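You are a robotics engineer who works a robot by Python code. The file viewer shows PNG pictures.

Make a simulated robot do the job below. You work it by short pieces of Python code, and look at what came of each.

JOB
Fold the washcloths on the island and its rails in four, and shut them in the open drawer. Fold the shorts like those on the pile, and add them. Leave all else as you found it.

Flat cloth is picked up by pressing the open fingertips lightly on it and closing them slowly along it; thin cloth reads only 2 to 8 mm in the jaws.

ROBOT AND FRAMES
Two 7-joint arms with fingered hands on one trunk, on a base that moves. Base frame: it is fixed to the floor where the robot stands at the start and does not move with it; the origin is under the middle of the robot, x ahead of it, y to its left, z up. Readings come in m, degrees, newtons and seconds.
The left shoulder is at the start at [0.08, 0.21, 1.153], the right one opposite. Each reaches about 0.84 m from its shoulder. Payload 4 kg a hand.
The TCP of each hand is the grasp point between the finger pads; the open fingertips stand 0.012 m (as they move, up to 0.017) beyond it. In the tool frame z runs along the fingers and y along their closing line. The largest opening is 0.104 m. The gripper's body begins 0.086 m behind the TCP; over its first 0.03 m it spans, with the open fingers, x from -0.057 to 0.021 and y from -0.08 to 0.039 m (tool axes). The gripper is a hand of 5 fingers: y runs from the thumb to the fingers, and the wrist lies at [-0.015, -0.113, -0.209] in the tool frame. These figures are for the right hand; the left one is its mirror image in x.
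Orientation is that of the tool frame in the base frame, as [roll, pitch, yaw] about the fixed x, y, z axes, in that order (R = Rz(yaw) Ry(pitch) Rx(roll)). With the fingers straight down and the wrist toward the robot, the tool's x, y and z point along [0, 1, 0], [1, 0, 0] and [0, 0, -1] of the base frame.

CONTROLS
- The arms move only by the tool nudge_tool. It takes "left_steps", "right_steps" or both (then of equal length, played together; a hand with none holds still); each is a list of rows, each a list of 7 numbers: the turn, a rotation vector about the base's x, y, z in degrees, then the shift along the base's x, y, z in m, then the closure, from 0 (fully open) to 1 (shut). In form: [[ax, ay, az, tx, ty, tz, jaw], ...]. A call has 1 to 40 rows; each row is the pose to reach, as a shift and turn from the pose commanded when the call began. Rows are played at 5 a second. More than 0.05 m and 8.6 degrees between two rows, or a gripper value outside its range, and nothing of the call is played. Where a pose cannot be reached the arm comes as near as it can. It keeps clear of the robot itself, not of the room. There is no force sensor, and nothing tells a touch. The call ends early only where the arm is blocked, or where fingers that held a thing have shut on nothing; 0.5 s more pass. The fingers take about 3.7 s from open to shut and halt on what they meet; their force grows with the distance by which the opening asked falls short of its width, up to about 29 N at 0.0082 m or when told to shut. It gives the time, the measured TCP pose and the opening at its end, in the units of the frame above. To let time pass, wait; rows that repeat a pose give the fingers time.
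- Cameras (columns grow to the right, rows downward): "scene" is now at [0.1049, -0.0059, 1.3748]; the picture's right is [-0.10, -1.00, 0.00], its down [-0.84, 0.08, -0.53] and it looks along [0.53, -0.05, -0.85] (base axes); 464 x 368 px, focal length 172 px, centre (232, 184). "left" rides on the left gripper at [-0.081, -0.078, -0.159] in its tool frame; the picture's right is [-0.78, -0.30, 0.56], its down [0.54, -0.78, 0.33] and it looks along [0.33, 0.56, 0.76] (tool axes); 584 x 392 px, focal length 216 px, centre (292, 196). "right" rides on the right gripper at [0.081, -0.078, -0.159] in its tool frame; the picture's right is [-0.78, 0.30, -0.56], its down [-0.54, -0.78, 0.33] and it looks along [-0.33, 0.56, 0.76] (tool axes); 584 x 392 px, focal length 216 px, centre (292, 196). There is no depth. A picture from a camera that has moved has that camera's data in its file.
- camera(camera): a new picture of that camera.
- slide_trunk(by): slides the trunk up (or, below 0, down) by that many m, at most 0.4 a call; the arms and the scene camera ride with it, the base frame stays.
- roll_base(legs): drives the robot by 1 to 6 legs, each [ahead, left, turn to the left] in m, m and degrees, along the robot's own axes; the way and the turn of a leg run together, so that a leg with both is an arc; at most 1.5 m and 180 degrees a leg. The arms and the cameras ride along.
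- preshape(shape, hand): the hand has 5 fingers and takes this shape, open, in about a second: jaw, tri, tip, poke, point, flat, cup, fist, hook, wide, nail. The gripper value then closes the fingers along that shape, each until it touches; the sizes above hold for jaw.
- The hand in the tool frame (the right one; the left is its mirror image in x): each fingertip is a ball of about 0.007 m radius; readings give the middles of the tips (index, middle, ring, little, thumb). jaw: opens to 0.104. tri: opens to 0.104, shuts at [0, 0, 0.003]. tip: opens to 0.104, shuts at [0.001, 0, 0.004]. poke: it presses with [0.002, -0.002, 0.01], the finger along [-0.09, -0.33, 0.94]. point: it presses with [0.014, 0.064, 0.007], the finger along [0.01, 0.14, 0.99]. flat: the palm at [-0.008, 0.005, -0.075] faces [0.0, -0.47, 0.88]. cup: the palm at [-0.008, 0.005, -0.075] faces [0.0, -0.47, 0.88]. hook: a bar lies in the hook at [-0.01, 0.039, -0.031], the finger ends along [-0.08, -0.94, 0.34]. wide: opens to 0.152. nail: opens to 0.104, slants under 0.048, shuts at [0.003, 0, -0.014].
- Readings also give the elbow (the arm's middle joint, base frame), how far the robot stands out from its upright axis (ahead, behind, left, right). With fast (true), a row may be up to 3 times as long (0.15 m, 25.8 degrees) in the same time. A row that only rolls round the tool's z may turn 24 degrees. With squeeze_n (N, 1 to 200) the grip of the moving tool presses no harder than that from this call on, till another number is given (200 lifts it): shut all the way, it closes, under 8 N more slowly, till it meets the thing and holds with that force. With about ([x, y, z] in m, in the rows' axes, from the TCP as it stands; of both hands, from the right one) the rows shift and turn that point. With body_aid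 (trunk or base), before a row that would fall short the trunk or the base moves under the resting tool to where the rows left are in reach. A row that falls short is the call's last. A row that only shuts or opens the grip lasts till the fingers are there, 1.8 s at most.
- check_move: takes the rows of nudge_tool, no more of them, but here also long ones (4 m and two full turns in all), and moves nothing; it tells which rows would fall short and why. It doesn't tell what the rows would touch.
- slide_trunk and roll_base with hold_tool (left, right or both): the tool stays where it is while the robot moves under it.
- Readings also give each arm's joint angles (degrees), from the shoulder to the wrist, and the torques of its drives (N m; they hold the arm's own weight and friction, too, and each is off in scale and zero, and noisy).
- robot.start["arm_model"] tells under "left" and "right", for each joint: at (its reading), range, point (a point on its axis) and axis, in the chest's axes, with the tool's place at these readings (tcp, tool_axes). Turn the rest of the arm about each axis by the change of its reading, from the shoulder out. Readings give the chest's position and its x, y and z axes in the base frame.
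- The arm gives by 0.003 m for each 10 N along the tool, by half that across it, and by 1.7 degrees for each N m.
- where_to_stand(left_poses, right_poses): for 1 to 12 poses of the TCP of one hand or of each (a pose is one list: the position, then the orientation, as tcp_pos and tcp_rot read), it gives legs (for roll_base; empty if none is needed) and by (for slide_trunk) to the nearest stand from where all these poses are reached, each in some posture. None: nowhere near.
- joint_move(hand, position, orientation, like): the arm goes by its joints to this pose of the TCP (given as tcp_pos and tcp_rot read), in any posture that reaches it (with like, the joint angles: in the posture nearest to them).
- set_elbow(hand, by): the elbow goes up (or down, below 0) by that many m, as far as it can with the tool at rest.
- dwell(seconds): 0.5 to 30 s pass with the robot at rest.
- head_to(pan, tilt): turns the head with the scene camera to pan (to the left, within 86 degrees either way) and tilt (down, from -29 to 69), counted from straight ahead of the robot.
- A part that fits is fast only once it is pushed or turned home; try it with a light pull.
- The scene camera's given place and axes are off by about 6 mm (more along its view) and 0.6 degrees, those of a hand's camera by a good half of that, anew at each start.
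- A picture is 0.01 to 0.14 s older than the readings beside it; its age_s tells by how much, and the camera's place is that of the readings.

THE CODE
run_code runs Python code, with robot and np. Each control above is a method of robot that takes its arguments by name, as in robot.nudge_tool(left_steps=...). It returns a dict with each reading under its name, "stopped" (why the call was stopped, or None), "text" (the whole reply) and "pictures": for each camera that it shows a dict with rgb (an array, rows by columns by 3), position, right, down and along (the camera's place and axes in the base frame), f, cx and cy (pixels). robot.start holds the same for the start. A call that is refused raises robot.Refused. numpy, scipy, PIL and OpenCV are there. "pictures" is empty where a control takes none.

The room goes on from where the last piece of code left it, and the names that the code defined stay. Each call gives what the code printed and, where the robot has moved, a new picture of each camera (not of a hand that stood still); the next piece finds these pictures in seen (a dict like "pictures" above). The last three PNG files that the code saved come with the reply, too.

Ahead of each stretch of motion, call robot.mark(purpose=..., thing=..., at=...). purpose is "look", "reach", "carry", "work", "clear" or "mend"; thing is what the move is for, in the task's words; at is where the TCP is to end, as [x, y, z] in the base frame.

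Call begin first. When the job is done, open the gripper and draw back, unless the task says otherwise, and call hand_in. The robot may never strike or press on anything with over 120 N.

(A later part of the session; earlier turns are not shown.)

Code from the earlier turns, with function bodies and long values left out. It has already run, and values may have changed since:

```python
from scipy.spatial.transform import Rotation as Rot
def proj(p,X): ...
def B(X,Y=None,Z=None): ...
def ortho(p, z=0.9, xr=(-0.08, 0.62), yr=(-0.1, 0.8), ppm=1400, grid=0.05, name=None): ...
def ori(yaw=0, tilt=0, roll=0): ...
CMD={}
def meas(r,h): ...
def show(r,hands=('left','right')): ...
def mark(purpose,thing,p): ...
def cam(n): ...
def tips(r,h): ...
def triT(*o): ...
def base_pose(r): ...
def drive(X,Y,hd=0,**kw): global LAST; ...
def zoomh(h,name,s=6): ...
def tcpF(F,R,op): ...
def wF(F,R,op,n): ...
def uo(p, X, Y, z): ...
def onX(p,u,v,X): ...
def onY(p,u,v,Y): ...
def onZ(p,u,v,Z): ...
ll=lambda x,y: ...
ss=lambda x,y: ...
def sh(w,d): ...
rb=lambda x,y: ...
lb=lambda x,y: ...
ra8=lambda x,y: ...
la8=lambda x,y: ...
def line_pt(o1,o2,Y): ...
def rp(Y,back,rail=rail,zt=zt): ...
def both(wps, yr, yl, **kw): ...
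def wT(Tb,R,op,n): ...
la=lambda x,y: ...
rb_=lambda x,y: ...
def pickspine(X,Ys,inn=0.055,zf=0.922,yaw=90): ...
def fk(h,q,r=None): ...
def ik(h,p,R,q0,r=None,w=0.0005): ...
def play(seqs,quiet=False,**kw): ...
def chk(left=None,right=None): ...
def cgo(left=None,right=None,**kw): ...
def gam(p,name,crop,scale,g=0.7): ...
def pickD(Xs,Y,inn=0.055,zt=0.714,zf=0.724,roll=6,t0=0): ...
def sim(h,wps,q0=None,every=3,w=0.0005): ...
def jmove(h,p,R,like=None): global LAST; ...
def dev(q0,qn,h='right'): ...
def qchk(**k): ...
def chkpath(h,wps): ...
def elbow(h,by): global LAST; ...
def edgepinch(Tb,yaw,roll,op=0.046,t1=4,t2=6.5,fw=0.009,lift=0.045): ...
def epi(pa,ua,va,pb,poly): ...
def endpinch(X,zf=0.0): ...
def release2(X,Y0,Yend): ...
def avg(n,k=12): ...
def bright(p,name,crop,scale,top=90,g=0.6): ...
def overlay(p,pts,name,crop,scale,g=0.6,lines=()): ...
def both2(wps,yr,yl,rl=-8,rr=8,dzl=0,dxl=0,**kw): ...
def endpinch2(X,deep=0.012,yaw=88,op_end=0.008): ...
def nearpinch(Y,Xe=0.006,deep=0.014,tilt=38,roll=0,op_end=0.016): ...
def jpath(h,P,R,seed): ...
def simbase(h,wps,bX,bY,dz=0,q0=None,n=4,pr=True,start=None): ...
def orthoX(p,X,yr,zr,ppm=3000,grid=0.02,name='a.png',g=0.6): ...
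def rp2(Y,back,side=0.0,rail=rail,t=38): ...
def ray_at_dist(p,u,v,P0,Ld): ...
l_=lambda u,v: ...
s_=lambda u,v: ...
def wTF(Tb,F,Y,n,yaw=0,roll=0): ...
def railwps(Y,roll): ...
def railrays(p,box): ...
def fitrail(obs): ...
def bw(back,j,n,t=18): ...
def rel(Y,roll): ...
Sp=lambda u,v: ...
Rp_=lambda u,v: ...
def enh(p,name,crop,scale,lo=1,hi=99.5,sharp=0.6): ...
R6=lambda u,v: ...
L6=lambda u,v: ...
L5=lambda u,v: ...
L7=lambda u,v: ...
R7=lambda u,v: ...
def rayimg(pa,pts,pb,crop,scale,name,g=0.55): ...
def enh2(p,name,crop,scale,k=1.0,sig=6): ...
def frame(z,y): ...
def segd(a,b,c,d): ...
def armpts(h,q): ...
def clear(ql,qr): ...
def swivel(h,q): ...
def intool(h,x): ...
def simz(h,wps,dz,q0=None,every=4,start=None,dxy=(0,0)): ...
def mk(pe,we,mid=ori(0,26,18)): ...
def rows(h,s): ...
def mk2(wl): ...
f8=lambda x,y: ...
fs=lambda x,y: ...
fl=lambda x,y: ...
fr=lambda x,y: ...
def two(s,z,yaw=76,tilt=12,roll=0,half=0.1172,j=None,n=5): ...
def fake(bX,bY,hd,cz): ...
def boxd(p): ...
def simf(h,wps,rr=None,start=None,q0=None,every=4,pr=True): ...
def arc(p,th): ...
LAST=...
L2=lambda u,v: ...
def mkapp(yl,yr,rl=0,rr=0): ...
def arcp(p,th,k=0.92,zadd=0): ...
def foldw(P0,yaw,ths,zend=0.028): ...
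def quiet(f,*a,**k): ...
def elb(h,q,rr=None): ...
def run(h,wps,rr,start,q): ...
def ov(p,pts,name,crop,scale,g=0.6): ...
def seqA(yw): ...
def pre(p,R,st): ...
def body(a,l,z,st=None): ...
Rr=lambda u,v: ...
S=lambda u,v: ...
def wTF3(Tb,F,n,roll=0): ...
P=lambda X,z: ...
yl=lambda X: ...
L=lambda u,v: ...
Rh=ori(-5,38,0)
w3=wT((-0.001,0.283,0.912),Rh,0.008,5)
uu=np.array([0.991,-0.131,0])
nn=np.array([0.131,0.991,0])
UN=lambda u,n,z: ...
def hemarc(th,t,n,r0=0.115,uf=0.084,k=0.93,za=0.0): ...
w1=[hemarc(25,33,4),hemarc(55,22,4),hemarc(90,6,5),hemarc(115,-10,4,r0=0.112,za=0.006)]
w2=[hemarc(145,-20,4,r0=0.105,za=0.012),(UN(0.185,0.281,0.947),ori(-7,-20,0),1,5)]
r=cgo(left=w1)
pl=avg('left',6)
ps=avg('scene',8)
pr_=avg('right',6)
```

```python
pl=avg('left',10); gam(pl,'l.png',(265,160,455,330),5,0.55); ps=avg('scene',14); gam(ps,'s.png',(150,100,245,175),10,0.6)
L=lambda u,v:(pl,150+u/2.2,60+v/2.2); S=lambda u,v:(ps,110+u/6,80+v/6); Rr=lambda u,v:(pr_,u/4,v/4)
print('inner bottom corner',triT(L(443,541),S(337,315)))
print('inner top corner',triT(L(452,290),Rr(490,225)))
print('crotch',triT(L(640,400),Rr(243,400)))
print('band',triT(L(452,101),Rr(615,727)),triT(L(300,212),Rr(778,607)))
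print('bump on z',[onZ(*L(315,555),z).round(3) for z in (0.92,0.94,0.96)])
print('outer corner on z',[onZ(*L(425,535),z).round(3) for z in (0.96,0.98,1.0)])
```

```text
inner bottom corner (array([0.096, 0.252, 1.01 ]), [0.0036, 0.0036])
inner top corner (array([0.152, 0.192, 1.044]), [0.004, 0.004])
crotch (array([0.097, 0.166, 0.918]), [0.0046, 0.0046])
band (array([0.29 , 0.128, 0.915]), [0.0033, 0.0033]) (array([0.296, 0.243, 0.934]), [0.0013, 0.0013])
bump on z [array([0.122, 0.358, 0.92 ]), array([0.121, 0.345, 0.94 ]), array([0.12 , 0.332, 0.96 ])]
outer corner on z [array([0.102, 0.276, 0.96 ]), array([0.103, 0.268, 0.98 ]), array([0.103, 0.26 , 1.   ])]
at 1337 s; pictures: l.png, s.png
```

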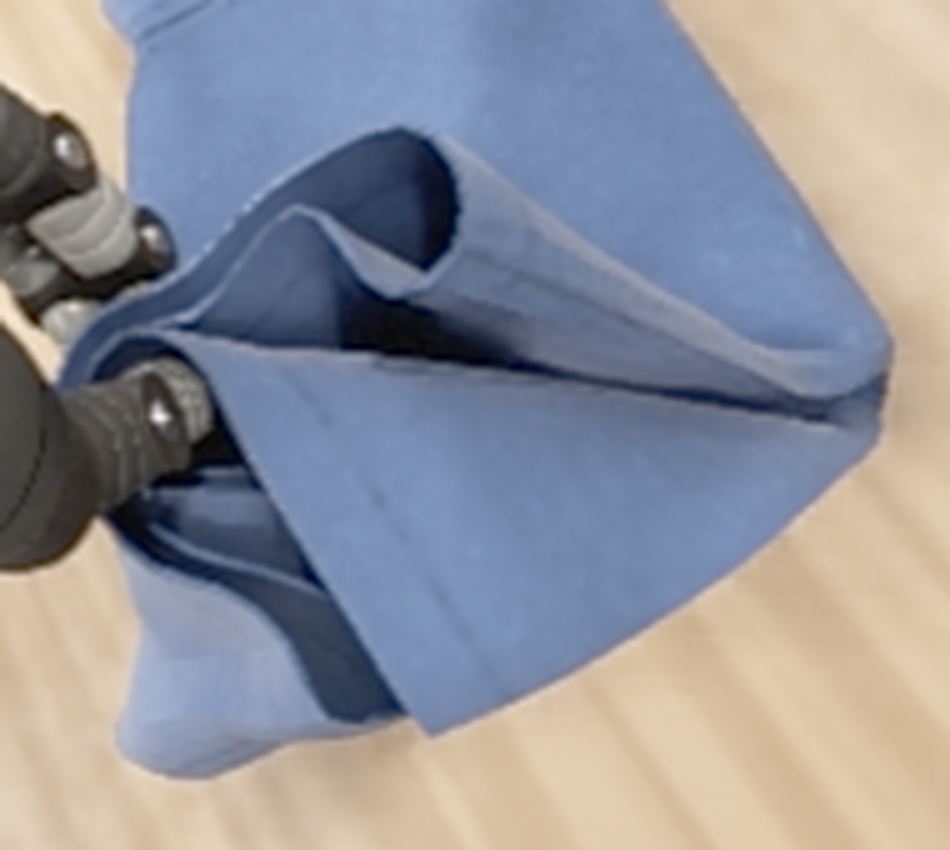

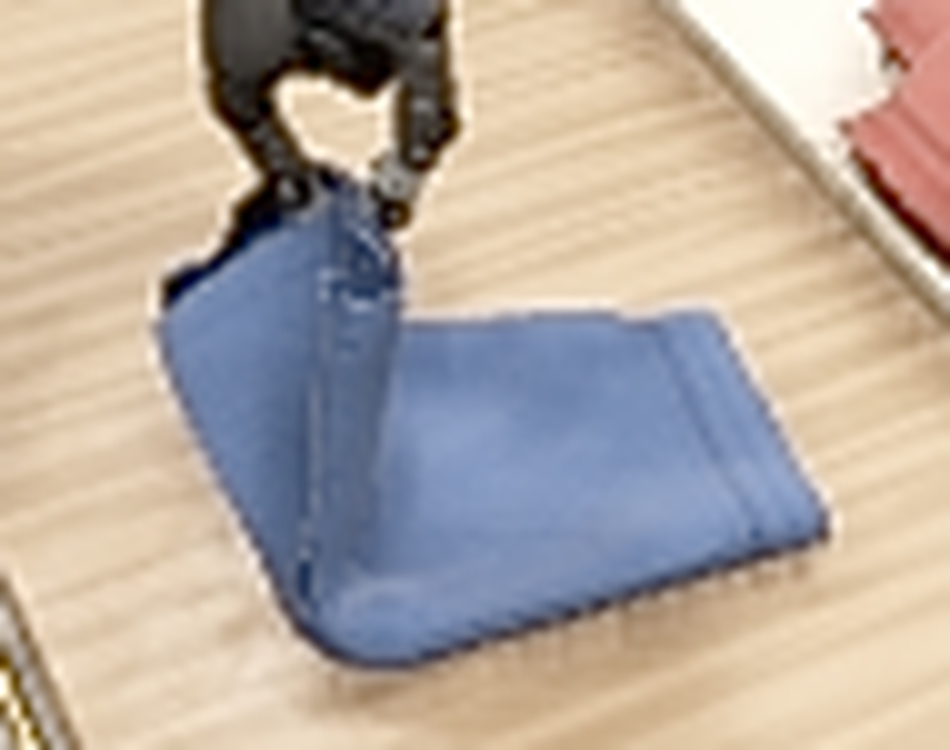

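```python
mark('mend','shorts',(0.02,0.281,0.99))
w=[hemarc(90,8,4,r0=0.118,k=1.0),hemarc(62,24,5,r0=0.122,k=1.0),hemarc(42,36,4,r0=0.125,k=1.0)]
print([np.round(x[0],3) for x in w]); simf('left',w); r=cgo(left=w); show(r,('left',))
pl=avg('left',8); gam(pl,'l.png',(200,100,480,392),3.2,0.55); ps=avg('scene',10); gam(ps,'s.png',(110,80,265,185),6,0.7); pr_=avg('right',6); gam(pr_,'r.png',(0,0,240,220),4,0.7)
```

```text
[array([0.12 , 0.267, 1.033]), array([0.063, 0.275, 1.023]), array([0.028, 0.28 , 0.999])]
3 [0.12 0.27 1.03] [  29.   64.  -24.   63.   68. -100.  -53.] 0.0 elb(chest) [ 0.3   0.34 -0.15] clr 0.204
7 [0.07 0.27 1.03] [  36.   57.  -18.   64.   76. -100.  -62.] 0.0 elb(chest) [ 0.27  0.35 -0.18] clr 0.205
11 [0.03 0.28 1.  ] [  40.   52.  -12.   59.   83. -102.  -73.] 0.0 elb(chest) [ 0.24  0.36 -0.2 ] clr 0.206
12 [0.03 0.28 1.  ] [  41.   51.  -11.   58.   85. -102.  -75.] 0.0 elb(chest) [ 0.24  0.36 -0.2 ] clr 0.204
left min arm-to-island 0.204 row 4 ikerr 0.0
left T [0.0276 0.2798 0.9987] err mm [-0.4  0.2  0.1] rot err [-0.2 -0.1  0. ] open 0.0035 q [  41.   50.  -11.   58.   85. -102.  -74.] elbow [-0.19  0.04  0.99]
left T [0.0276 0.2798 0.9987] err mm [-0.4  0.2  0.1] rot err [-0.2 -0.1  0. ] open 0.0035 q [  41.   50.  -11.   58.   85. -102.  -74.] elbow [-0.19  0.04  0.99]
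at 1340 s; pictures: scene, left, l.png, s.png, r.png
```

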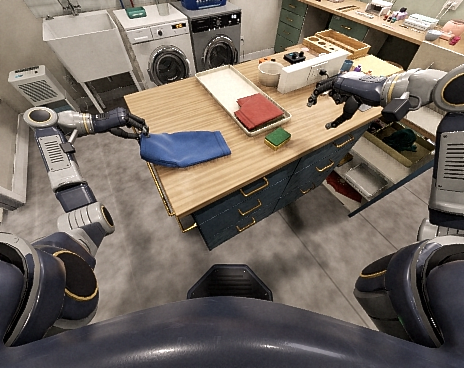

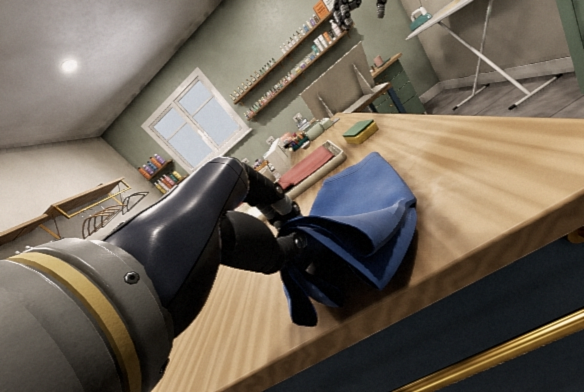

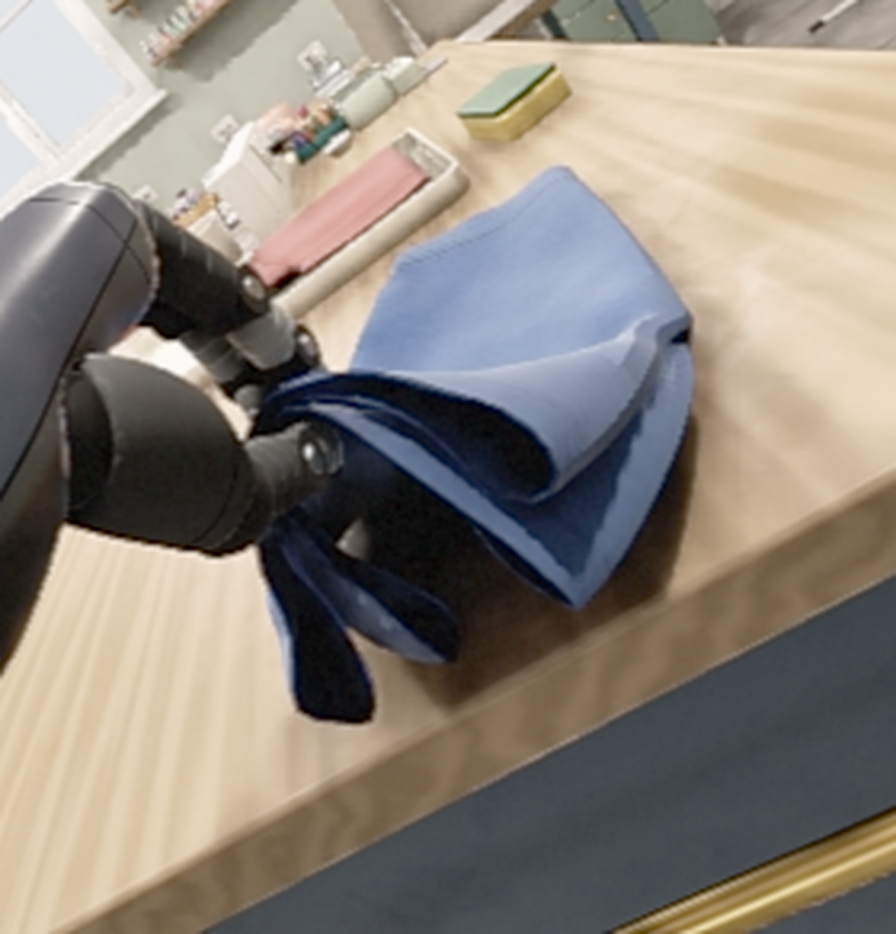

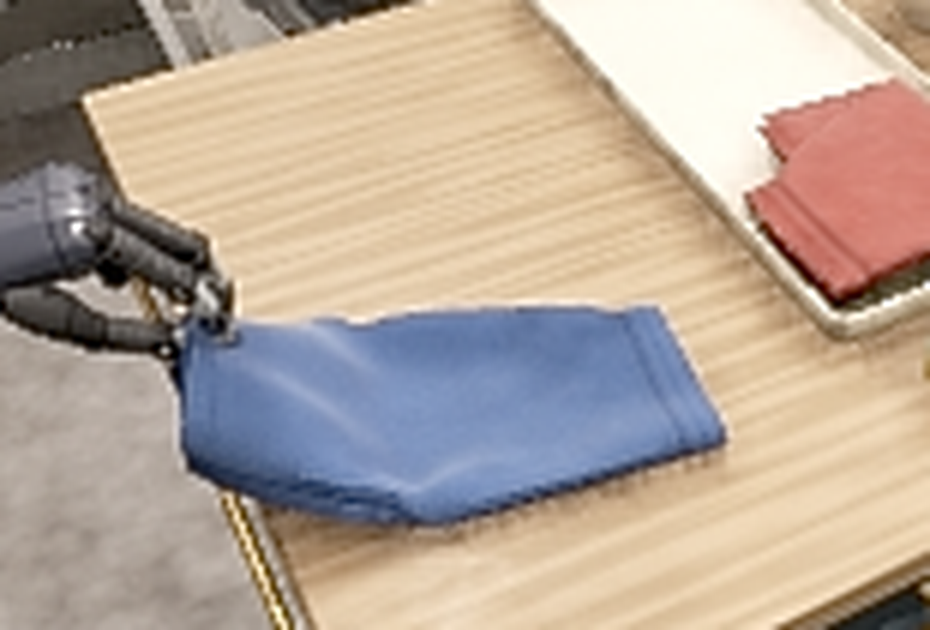

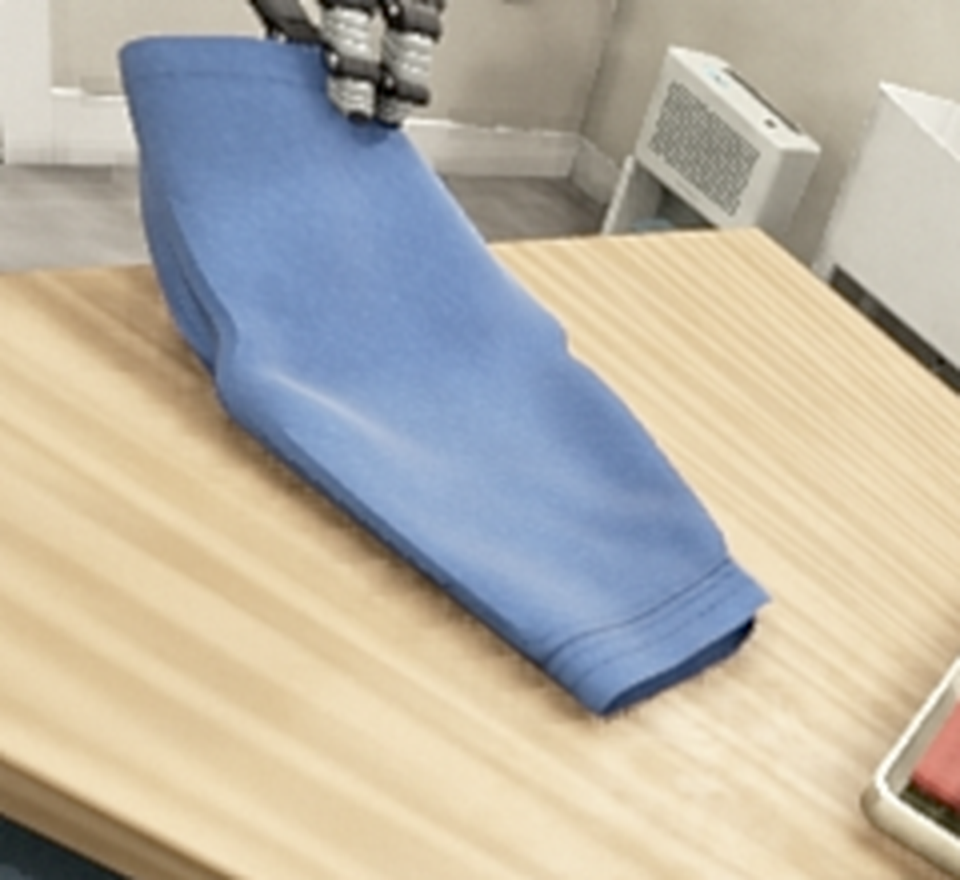

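```python
L=lambda u,v:(pl,200+u/3.2,100+v/3.2)
Pp=meas(r,'left')[0]
for nm,uv in [('inner bottom',(578,607)),('inner top',(545,490)),('outer bottom',(450,658)),('outer top',(345,720))]:
    print(nm,[(onX(*L(*uv),x).round(3).tolist(),round(float(np.linalg.norm(onX(*L(*uv),x)-Pp)),3)) for x in (0.01,0.025,0.04,0.055)])
```

```text
inner bottom [([0.01, 0.247, 0.916], 0.09), ([0.025, 0.25, 0.9], 0.103), ([0.04, 0.253, 0.883], 0.12), ([0.055, 0.256, 0.866], 0.137)]
inner top [([0.01, 0.234, 0.955], 0.065), ([0.025, 0.236, 0.943], 0.071), ([0.04, 0.238, 0.93], 0.081), ([0.055, 0.239, 0.917], 0.095)]
outer bottom [([0.01, 0.286, 0.923], 0.078), ([0.025, 0.292, 0.907], 0.093), ([0.04, 0.299, 0.891], 0.111), ([0.055, 0.306, 0.875], 0.13)]
outer top [([0.01, 0.324, 0.922], 0.09), ([0.025, 0.335, 0.906], 0.108), ([0.04, 0.345, 0.889], 0.128), ([0.055, 0.356, 0.873], 0.149)]
at 1340 s; pictures: none, as the robot has not moved
```

```python
mark('mend','shorts',(-0.012,0.284,0.935))
w=[((-0.004,0.284,0.99),ori(-7,42,0),1,4),((-0.016,0.286,0.96),ori(-7,44,0),1,4),((-0.014,0.287,0.935),ori(-7,44,0),1,4)]
simf('left',w); r=cgo(left=w); show(r,('left',))
pl=avg('left',8); gam(pl,'l.png',(200,100,480,392),3.2,0.55); ps=avg('scene',10); gam(ps,'s.png',(110,80,265,185),6,0.7); pr_=avg('right',6); gam(pr_,'r.png',(0,0,240,220),4,0.7)
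```

```text
3 [-0.    0.28  0.99] [  44.   51.   -9.   51.   89. -105.  -81.] 0.0 elb(chest) [ 0.23  0.36 -0.2 ] clr 0.214
7 [-0.02  0.29  0.96] [  45.   50.   -9.   45.   89. -106.  -88.] 0.0 elb(chest) [ 0.23  0.36 -0.21] clr 0.216
11 [-0.01  0.29  0.94] [  45.   49.   -9.   41.   88. -105.  -92.] 0.0 elb(chest) [ 0.23  0.36 -0.21] clr 0.214
left min arm-to-island 0.206 row 0 ikerr 0.0
left T [-0.0144  0.2868  0.9346] err mm [-0.4 -0.2 -0.4] rot err [0.  0.3 0. ] open 0.0035 q [  45.   49.   -8.   43.   87. -106.  -92.] elbow [-0.2   0.03  0.98]
left T [-0.0144  0.2868  0.9346] err mm [-0.4 -0.2 -0.4] rot err [0.  0.3 0. ] open 0.0035 q [  45.   49.   -8.   43.   87. -106.  -92.] elbow [-0.2   0.03  0.98]
at 1342 s; pictures: scene, left, l.png, s.png, r.png
```

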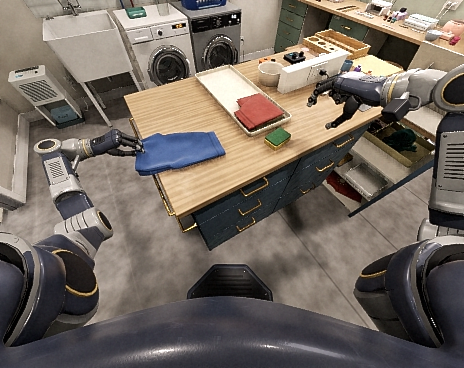

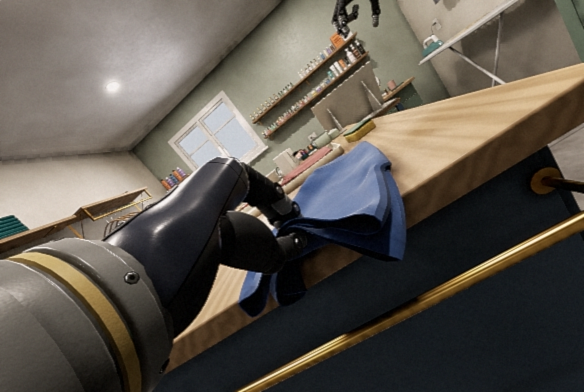

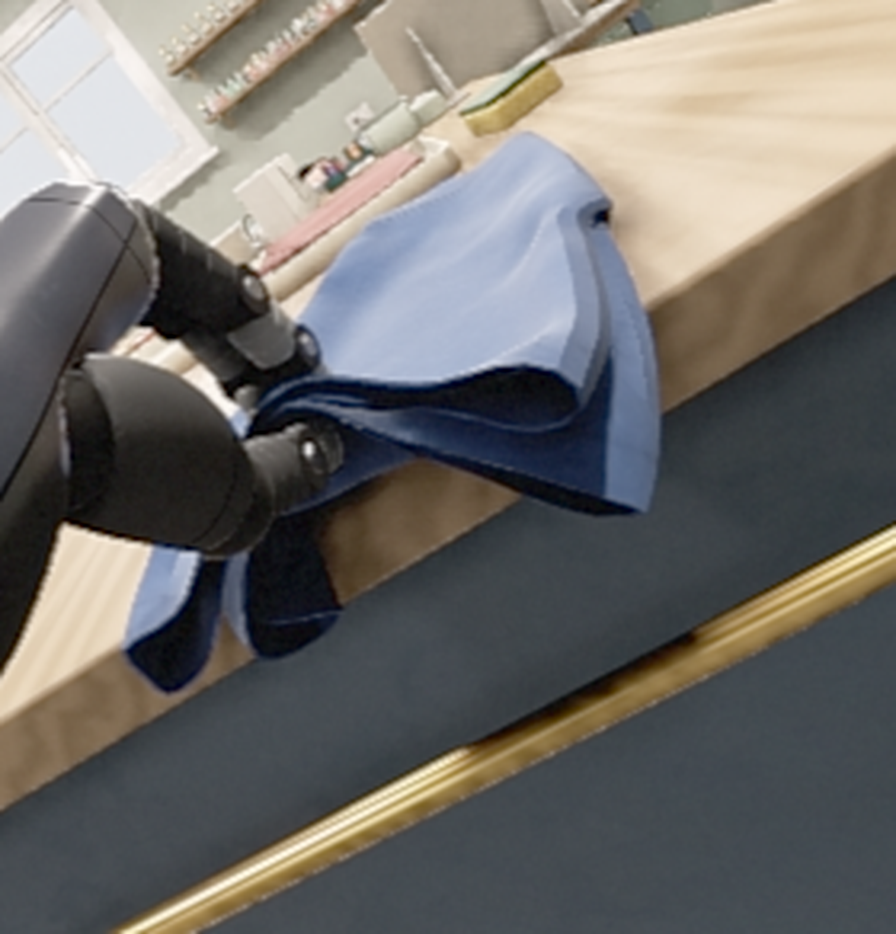

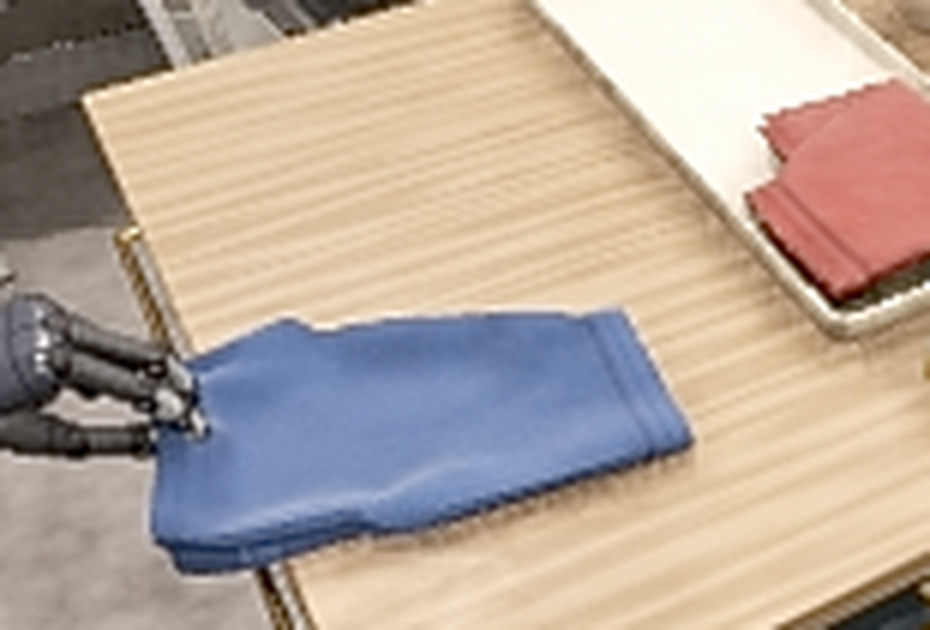

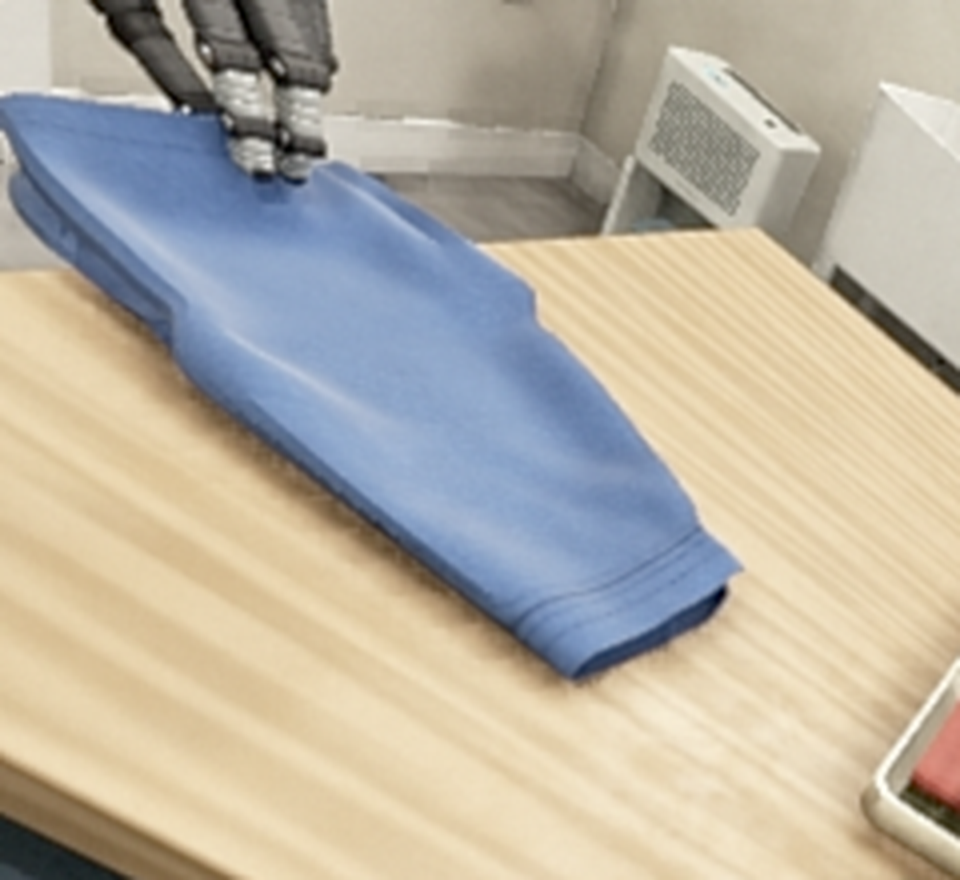

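```python
w=[((-0.014,0.287,0.918),ori(-7,44,0),1,3),((-0.004,0.286,0.919),ori(-7,42,0),1,3),((0.004,0.285,0.921),ori(-7,40,0),1,3)]
r=cgo(left=w); show(r,('left',)); print(tips(r,'left').round(4)[[0,1,4]])
pl=avg('left',8); gam(pl,'l.png',(200,100,480,392),3.2,0.55); ps=avg('scene',10); ortho(ps,z=0.915,xr=(-0.1,0.43),yr=(0.0,0.45),ppm=1500,name='o.png'); pr_=avg('right',6); gam(pr_,'r.png',(0,0,240,220),4,0.7)
```

```text
left T [0.0036 0.2851 0.9214] err mm [-0.4  0.1  0.4] rot err [ 0.1 -0.1 -0. ] open 0.0035 q [  44.   48.  -12.   45.   86. -102.  -91.] elbow [-0.19  0.03  0.98]
left T [0.0036 0.2851 0.9214] err mm [-0.4  0.1  0.4] rot err [ 0.1 -0.1 -0. ] open 0.0035 q [  44.   48.  -12.   45.   86. -102.  -91.] elbow [-0.19  0.03  0.98]
[[ 0.0105  0.2765  0.9236]
 [ 0.0123  0.2932  0.9233]
 [-0.0005  0.2852  0.9151]]
at 1345 s; pictures: scene, left, l.png, o.png, r.png
```

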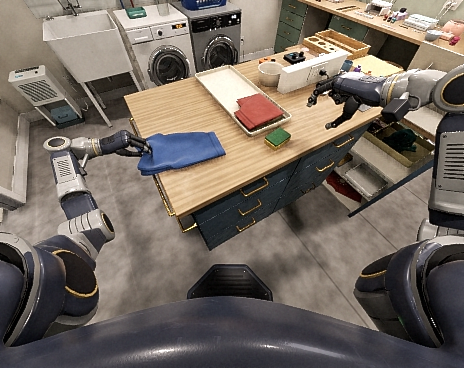

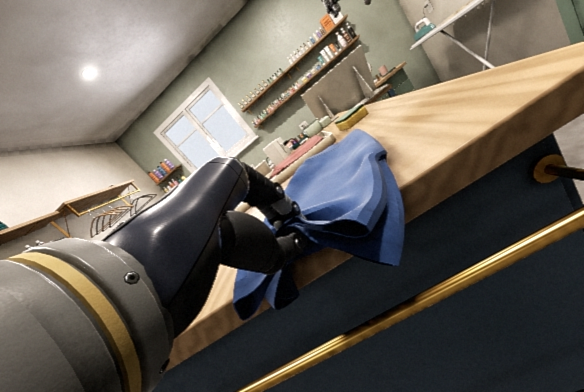

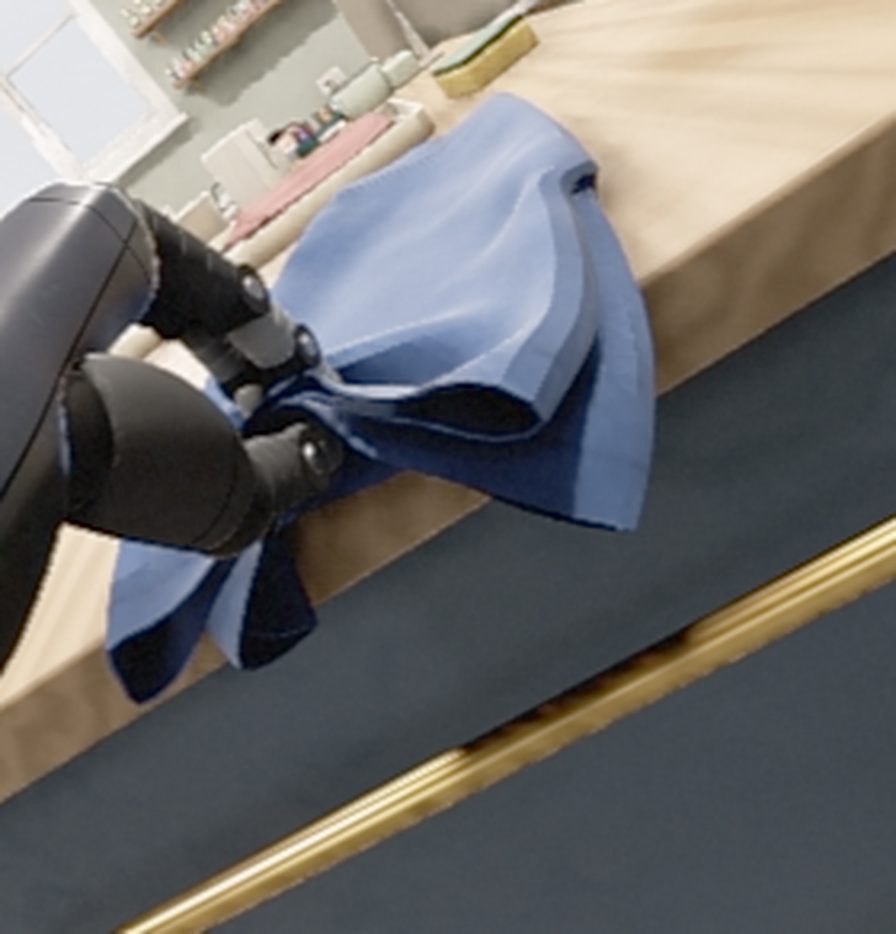

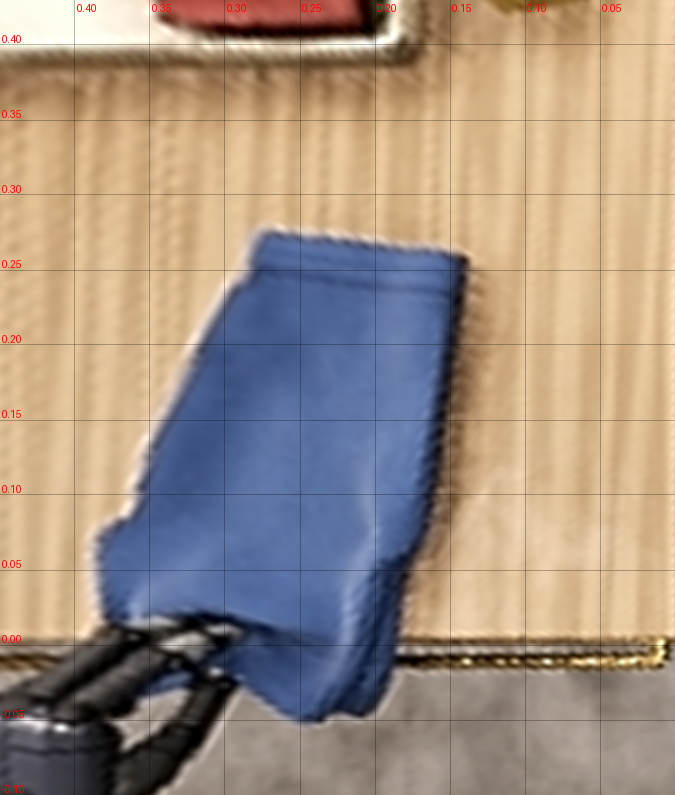

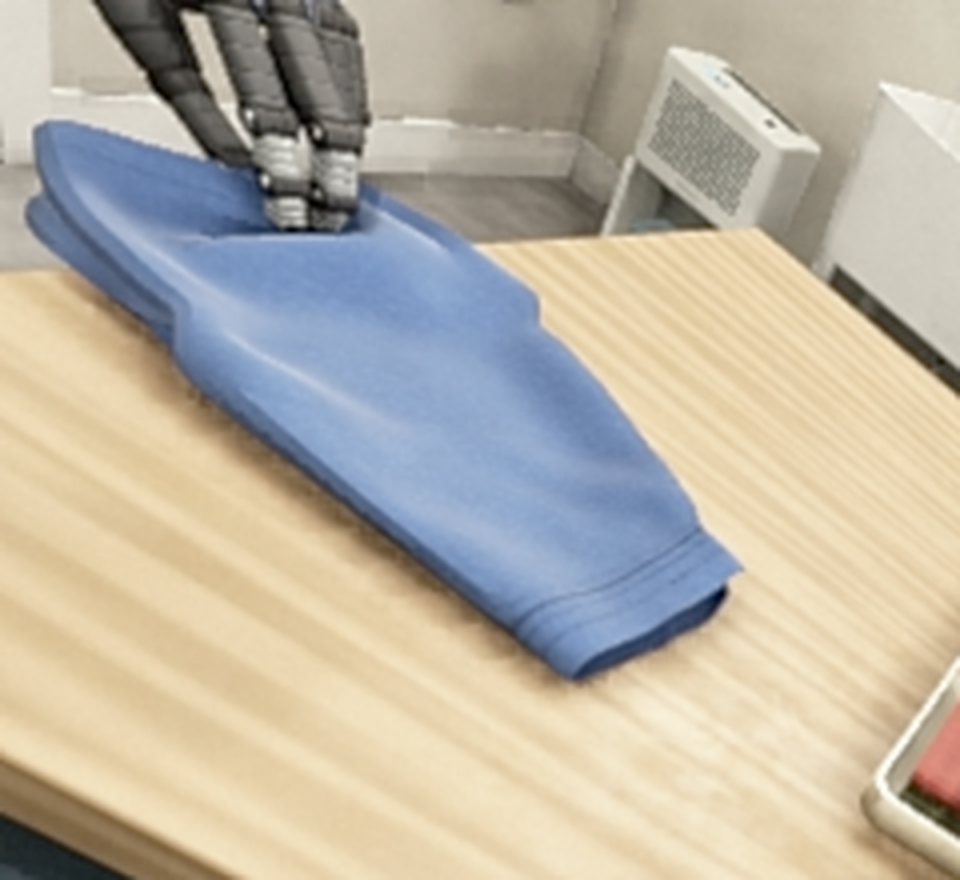

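```python
print({k:v for k,v in LAST.items() if 'stand' in k or 'out' in k})
def simseq(h,segs,q,start):
    # segs: list of (stand, wps); hands ride along between stands
    prev=None
    for st,wps in segs:
        rr,_=fake(*st)
        if prev is not None:
            Rz_=Rot.from_euler('z',st[2]-prev[2],degrees=True)
            start=(Rz_.apply(np.array(start[0])-[prev[0],prev[1],0])+[st[0],st[1],st[3]-prev[3]],Rz_*start[1],start[2])
        q,e,c,Q=run(h,wps,rr,start,q); idx=np.cumsum([w[3] for w in wps])-1
        print(h,st,'err',e,'clr',c)
        for i,w in zip(idx,wps): print('   ',np.round(w[0],3),Q[i].round(0),elb(h,Q[i],rr))
        start=wps[-1][:3]; prev=st
    return q
cur=tuple(base_pose(LAST))+(1.195,)
S1=(-0.04,-0.33,78,1.195); S2=(0.09,-0.34,78,1.195)
segL=[(cur,[((-0.04,0.29,0.93),ori(-7,35,0),0.3,3)]),(S1,[((-0.01,0.35,0.9),ori(8,42,0),0.3,8),((0.003,0.35,0.92),ori(8,38,0),1,3),((0.05,0.345,1.01),ori(8,18,3),1,5)]),(S2,[((0.215,0.325,0.945),ori(8,-18,8),1,6),((0.265,0.32,0.94),ori(8,-3,8),1,4)])]
segR=[(cur,[(CMD['right'][0],CMD['right'][1],0.3,1)]),(S1,[((0.22,0.22,0.93),ori(165,-15,0),0.3,10),((0.05,0.22,0.98),ori(165,-35,0),0.3,5),((0.0,0.22,0.89),ori(165,-45,0),0.3,5),((0.003,0.22,0.92),ori(165,-38,0),1,3),((0.04,0.215,1.01),ori(165,-15,0),1,5)]),(S2,[((0.205,0.195,0.94),ori(165,25,0),1,6),((0.26,0.19,0.95),ori(165,25,0),1,4)])]
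simseq('left',segL,np.array(LAST['left_joint angles']),CMD['left']); simseq('right',segR,np.array(LAST['right_joint angles']),CMD['right'])
```

```text
{"left joints allow a turn about the tool's z of": [40.0, -250.0], 'stands out': [0.59, 0.27, 0.58, 0.53]}
left (np.float64(-0.0003837324879349626), np.float64(-0.3477178924780514), np.float64(59.6), 1.195) err 0.0 clr 0.214
    [-0.04  0.29  0.93] [  48.   51.  -13.   44.   83. -106.  -90.] [ 0.22  0.38 -0.2 ]
left (-0.04, -0.33, 78, 1.195) err 0.0 clr 0.243
    [-0.01  0.35  0.9 ] [  15.   59.  -11.   19.   90.  -79. -101.] [ 0.32  0.28 -0.17]
    [0.003 0.35  0.92 ] [ 14.  59. -13.  27.  87. -77. -92.] [ 0.32  0.27 -0.17]
    [0.05  0.345 1.01 ] [ 10.  69. -25.  42.  71. -77. -61.] [ 0.35  0.26 -0.12]
left (0.09, -0.34, 78, 1.195) err 0.0 clr 0.202
    [0.215 0.325 0.945] [-11.  84. -42.  13.  53. -76. -55.] [ 0.37  0.17 -0.05]
    [0.265 0.32  0.94 ] [ -8.  76. -37.  25.  57. -68. -53.] [ 0.36  0.18 -0.09]
right (np.float64(-0.0003837324879349626), np.float64(-0.3477178924780514), np.float64(59.6), 1.195) err 0.0 clr 0.418
    [ 0.459 -0.039  1.13 ] [ 63.  65. -45. 107.  80. -79.  -7.] [ 0.18 -0.46 -0.14]
right (-0.04, -0.33, 78, 1.195) err 0.03 clr 0.216
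    [0.22 0.22 0.93] [ 21.  75. -65.  50.  82. -88. -62.] [ 0.34 -0.33 -0.08]
    [0.05 0.22 0.98] [-12.  87. -73.  34.  76. -96. -42.] [ 0.37 -0.17 -0.02]
    [0.   0.22 0.89] [-35.  83. -77.   2.  71. -87. -50.] [ 0.33 -0.06 -0.04]
    [0.003 0.22  0.92 ] [-24.  83. -75.  19.  73. -89. -44.] [ 0.36 -0.11 -0.04]
    [0.04  0.215 1.01 ] [  1.  83. -63.  52.  81. -90. -40.] [ 0.37 -0.24 -0.04]
right (0.09, -0.34, 78, 1.195) err 0.0 clr 0.135
    [0.205 0.195 0.94 ] [ 22.  53. -50.  64.  95. -74. -67.] [ 0.29 -0.31 -0.19]
    [0.26 0.19 0.95] [ 27.  55. -48.  62.  97. -80. -70.] [ 0.28 -0.33 -0.18]
at 1345 s; pictures: none, as the robot has not moved
```

```python
S1=(-0.085,-0.315,86,1.195); S2=(0.08,-0.335,86,1.195)
def hold_seq(h,q,p,R,st0,st1,n=6):
    for t in np.linspace(0,1,n+1)[1:]:
        rr,_=fake(*(np.array(st0)*(1-t)+np.array(st1)*t)); q,e=ik(h,p,R,q,r=rr)
    print('hold',h,q.round(0),round(e,3)); return q
wl0=[wT((-0.004,0.285,0.912),ori(-7,40,0),0.03,4),wT((-0.022,0.287,0.900),ori(-5,40,0),0.055,3),wT((-0.06,0.30,0.895),ori(3,40,0),0.07,3),wT((-0.085,0.33,0.89),ori(15,41,0),0.08,4)]
q=simf('left',wl0); q=hold_seq('left',q,wl0[-1][0],wl0[-1][1],cur,S1)
segL=[(S1,[((-0.01,0.35,0.895),ori(15,42,0),0.3,5),((0.003,0.35,0.92),ori(15,38,0),1,3),((0.035,0.345,0.995),ori(15,12,4),1,5)]),(S2,[((0.215,0.325,0.945),ori(15,-18,8),1,6),((0.265,0.32,0.94),ori(15,-3,8),1,4)])]
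segR=[(cur,[(CMD['right'][0],CMD['right'][1],0.3,1)]),(S1,[((0.22,0.22,0.93),ori(165,-15,0),0.3,10),((0.05,0.22,0.98),ori(165,-35,0),0.3,5),((0.0,0.22,0.89),ori(165,-45,0),0.3,5),((0.003,0.22,0.92),ori(165,-38,0),1,3),((0.03,0.215,0.995),ori(165,-8,0),1,5)]),(S2,[((0.205,0.195,0.94),ori(165,25,0),1,6),((0.26,0.19,0.95),ori(165,25,0),1,4)])]
simseq('left',segL,q,wl0[-1][:3]); simseq('right',segR,np.array(LAST['right_joint angles']),CMD['right'])
```

```text
3 [0.01 0.28 0.93] [  43.   48.  -12.   46.   86. -101.  -89.] 0.0 elb(chest) [ 0.23  0.35 -0.22] clr 0.206
7 [-0.01  0.29  0.92] [  45.   45.  -11.   49.   85. -100.  -88.] 0.0 elb(chest) [ 0.21  0.35 -0.22] clr 0.208
11 [-0.04  0.32  0.92] [ 49.  45.  -9.  49.  84. -94. -87.] 0.0 elb(chest) [ 0.21  0.36 -0.23] clr 0.218
13 [-0.05  0.34  0.92] [ 49.  43.  -7.  51.  83. -89. -86.] 0.0 elb(chest) [ 0.2   0.36 -0.23] clr 0.215
left min arm-to-island 0.205 row 4 ikerr 0.0
hold left [  7.  51. -14.  39.  89. -70. -86.] 0.0
left (-0.085, -0.315, 86, 1.195) err 0.0 clr 0.239
    [-0.01   0.35   0.895] [  1.  55. -12.  26.  92. -65. -96.] [ 0.31  0.22 -0.19]
    [0.003 0.35  0.92 ] [  0.  56. -16.  32.  88. -63. -86.] [ 0.32  0.22 -0.18]
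    [0.035 0.345 0.995] [ -4.  72. -32.  37.  65. -68. -51.] [ 0.36  0.2  -0.11]
left (0.08, -0.335, 86, 1.195) err 0.082 clr 0.218
    [0.215 0.325 0.945] [-24.  87. -45.   2.  55. -67. -51.] [ 0.36  0.1  -0.03]
    [0.265 0.32  0.94 ] [-25.  85. -41.   2.  62. -59. -55.] [ 0.35  0.1  -0.04]
right (np.float64(-0.0003837324879349626), np.float64(-0.3477178924780514), np.float64(59.6), 1.195) err 0.0 clr 0.418
    [ 0.459 -0.039  1.13 ] [ 63.  65. -45. 107.  80. -79.  -7.] [ 0.18 -0.46 -0.14]
right (-0.085, -0.315, 86, 1.195) err 0.0 clr 0.199
    [0.22 0.22 0.93] [ 41.  72. -65.  61.  81. -92. -63.] [ 0.28 -0.41 -0.1 ]
    [0.05 0.22 0.98] [  12.   83.  -72.   58.   75. -100.  -35.] [ 0.36 -0.29 -0.04]
    [0.   0.22 0.89] [ -4.  77. -79.  42.  69. -94. -34.] [ 0.37 -0.21 -0.07]
    [0.003 0.22  0.92 ] [  2.  78. -76.  51.  71. -94. -33.] [ 0.37 -0.24 -0.06]
    [0.03  0.215 0.995] [ 25.  73. -60.  72.  82. -89. -38.] [ 0.33 -0.35 -0.09]
right (0.08, -0.335, 86, 1.195) err 0.0 clr 0.122
    [0.205 0.195 0.94 ] [ 38.  49. -52.  73.  93. -77. -65.] [ 0.24 -0.36 -0.21]
    [0.26 0.19 0.95] [ 43.  51. -50.  71.  96. -83. -68.] [ 0.23 -0.37 -0.2 ]
at 1345 s; pictures: none, as the robot has not moved
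```

```python
S1=(-0.09,-0.31,80,1.195); S2=(0.078,-0.325,80,1.195)
q=quiet(simf,'left',wl0); q=hold_seq('left',q,wl0[-1][0],wl0[-1][1],cur,S1)
segL[0]=(S1,segL[0][1]); segL[1]=(S2,segL[1][1]); segR[1]=(S1,segR[1][1]); segR[2]=(S2,segR[2][1])
simseq('left',segL,q,wl0[-1][:3]); simseq('right',segR,np.array(LAST['right_joint angles']),CMD['right'])
ps=avg('scene',6); gam(ps,'s.png',(150,90,464,330),3.2,0.55)
```

```text
hold left [ 16.  45. -15.  50.  86. -71. -82.] 0.0
left (-0.09, -0.31, 80, 1.195) err 0.0 clr 0.239
    [-0.01   0.35   0.895] [  9.  47. -13.  39.  90. -65. -90.] [ 0.28  0.25 -0.22]
    [0.003 0.35  0.92 ] [  9.  49. -16.  44.  85. -64. -80.] [ 0.29  0.25 -0.21]
    [0.035 0.345 0.995] [  4.  67. -31.  49.  61. -71. -46.] [ 0.34  0.24 -0.13]
left (0.078, -0.325, 80, 1.195) err 0.0 clr 0.194
    [0.215 0.325 0.945] [-14.  83. -42.  16.  50. -75. -45.] [ 0.37  0.15 -0.05]
    [0.265 0.32  0.94 ] [-11.  74. -39.  30.  52. -66. -41.] [ 0.36  0.17 -0.1 ]
right (np.float64(-0.0003837324879349626), np.float64(-0.3477178924780514), np.float64(59.6), 1.195) err 0.0 clr 0.418
    [ 0.459 -0.039  1.13 ] [ 63.  65. -45. 107.  80. -79.  -7.] [ 0.18 -0.46 -0.14]
right (-0.09, -0.31, 80, 1.195) err 0.0 clr 0.21
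    [0.22 0.22 0.93] [ 31.  73. -65.  55.  82. -91. -65.] [ 0.31 -0.38 -0.09]
    [0.05 0.22 0.98] [  3.  84. -72.  52.  76. -98. -38.] [ 0.37 -0.25 -0.04]
    [0.   0.22 0.89] [-14.  79. -79.  34.  70. -93. -38.] [ 0.37 -0.16 -0.06]
    [0.003 0.22  0.92 ] [ -6.  80. -76.  44.  72. -93. -36.] [ 0.37 -0.2  -0.06]
    [0.03  0.215 0.995] [ 17.  75. -61.  67.  83. -88. -40.] [ 0.35 -0.31 -0.08]
right (0.078, -0.325, 80, 1.195) err 0.0 clr 0.128
    [0.205 0.195 0.94 ] [ 29.  51. -52.  70.  94. -76. -66.] [ 0.27 -0.33 -0.2 ]
    [0.26 0.19 0.95] [ 34.  53. -50.  68.  97. -82. -69.] [ 0.26 -0.35 -0.19]
at 1345 s; pictures: s.png
```

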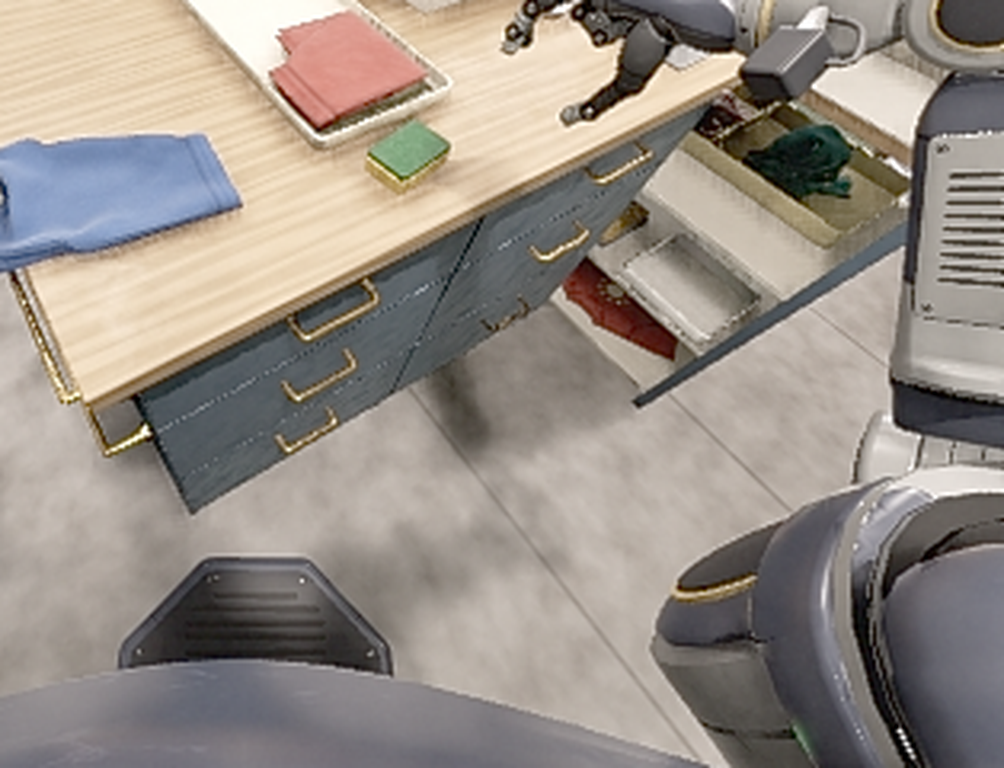

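```python
S=lambda u,v:(ps,150+u/3.2,90+v/3.2)
print('shelf foot',onZ(*S(640,405),0).round(2),onZ(*S(555,300),0).round(2),'island foot',onZ(*S(193,512),0).round(2),onZ(*S(395,390),0).round(2))
mark('clear','shorts',wl0[-1][0])
r=cgo(left=wl0); mark('reach','shorts',(0.2,0.23,0.92)); drive(*S1[:3],hold_tool='left'); show(LAST)
pl=avg('left',8); gam(pl,'l.png',(200,80,500,372),3.1,0.55); ps=avg('scene',10); ortho(ps,z=0.915,xr=(-0.1,0.43),yr=(0.0,0.45),ppm=1500,name='o.png'); pr_=avg('right',6); gam(pr_,'r.png',(0,0,400,392),2.4,0.7)
```

```text
shelf foot [ 1.21 -0.3   0.  ] [1.27 0.06 0.  ] island foot [0.04 0.06 0.  ] [0.67 0.07 0.  ]
left T [-0.0532  0.3384  0.9231] err mm [-0.5 -0.3  0. ] rot err [-0.3 -0.1 -0.1] open 0.0785 q [ 49.  43.  -6.  52.  82. -90. -85.] elbow [-0.2   0.    0.96]
base [-0.089 -0.311 80.5  ] None
left T [-0.0573  0.338   0.9231] err mm [0. 0. 0.] rot err [0. 0. 0.] open 0.0785 q [ 15.  44. -14.  51.  85. -71. -81.] elbow [-0.31 -0.01  0.97]
right T [0.2299 0.1417 1.1298] err mm [0. 0. 0.] rot err [0. 0. 0.] open 0.0583 q [ 64.  65. -45. 107.  81. -79.  -7.] elbow [ 0.39 -0.21  1.06]
at 1352 s; pictures: scene, right, left, l.png, o.png, r.png
```

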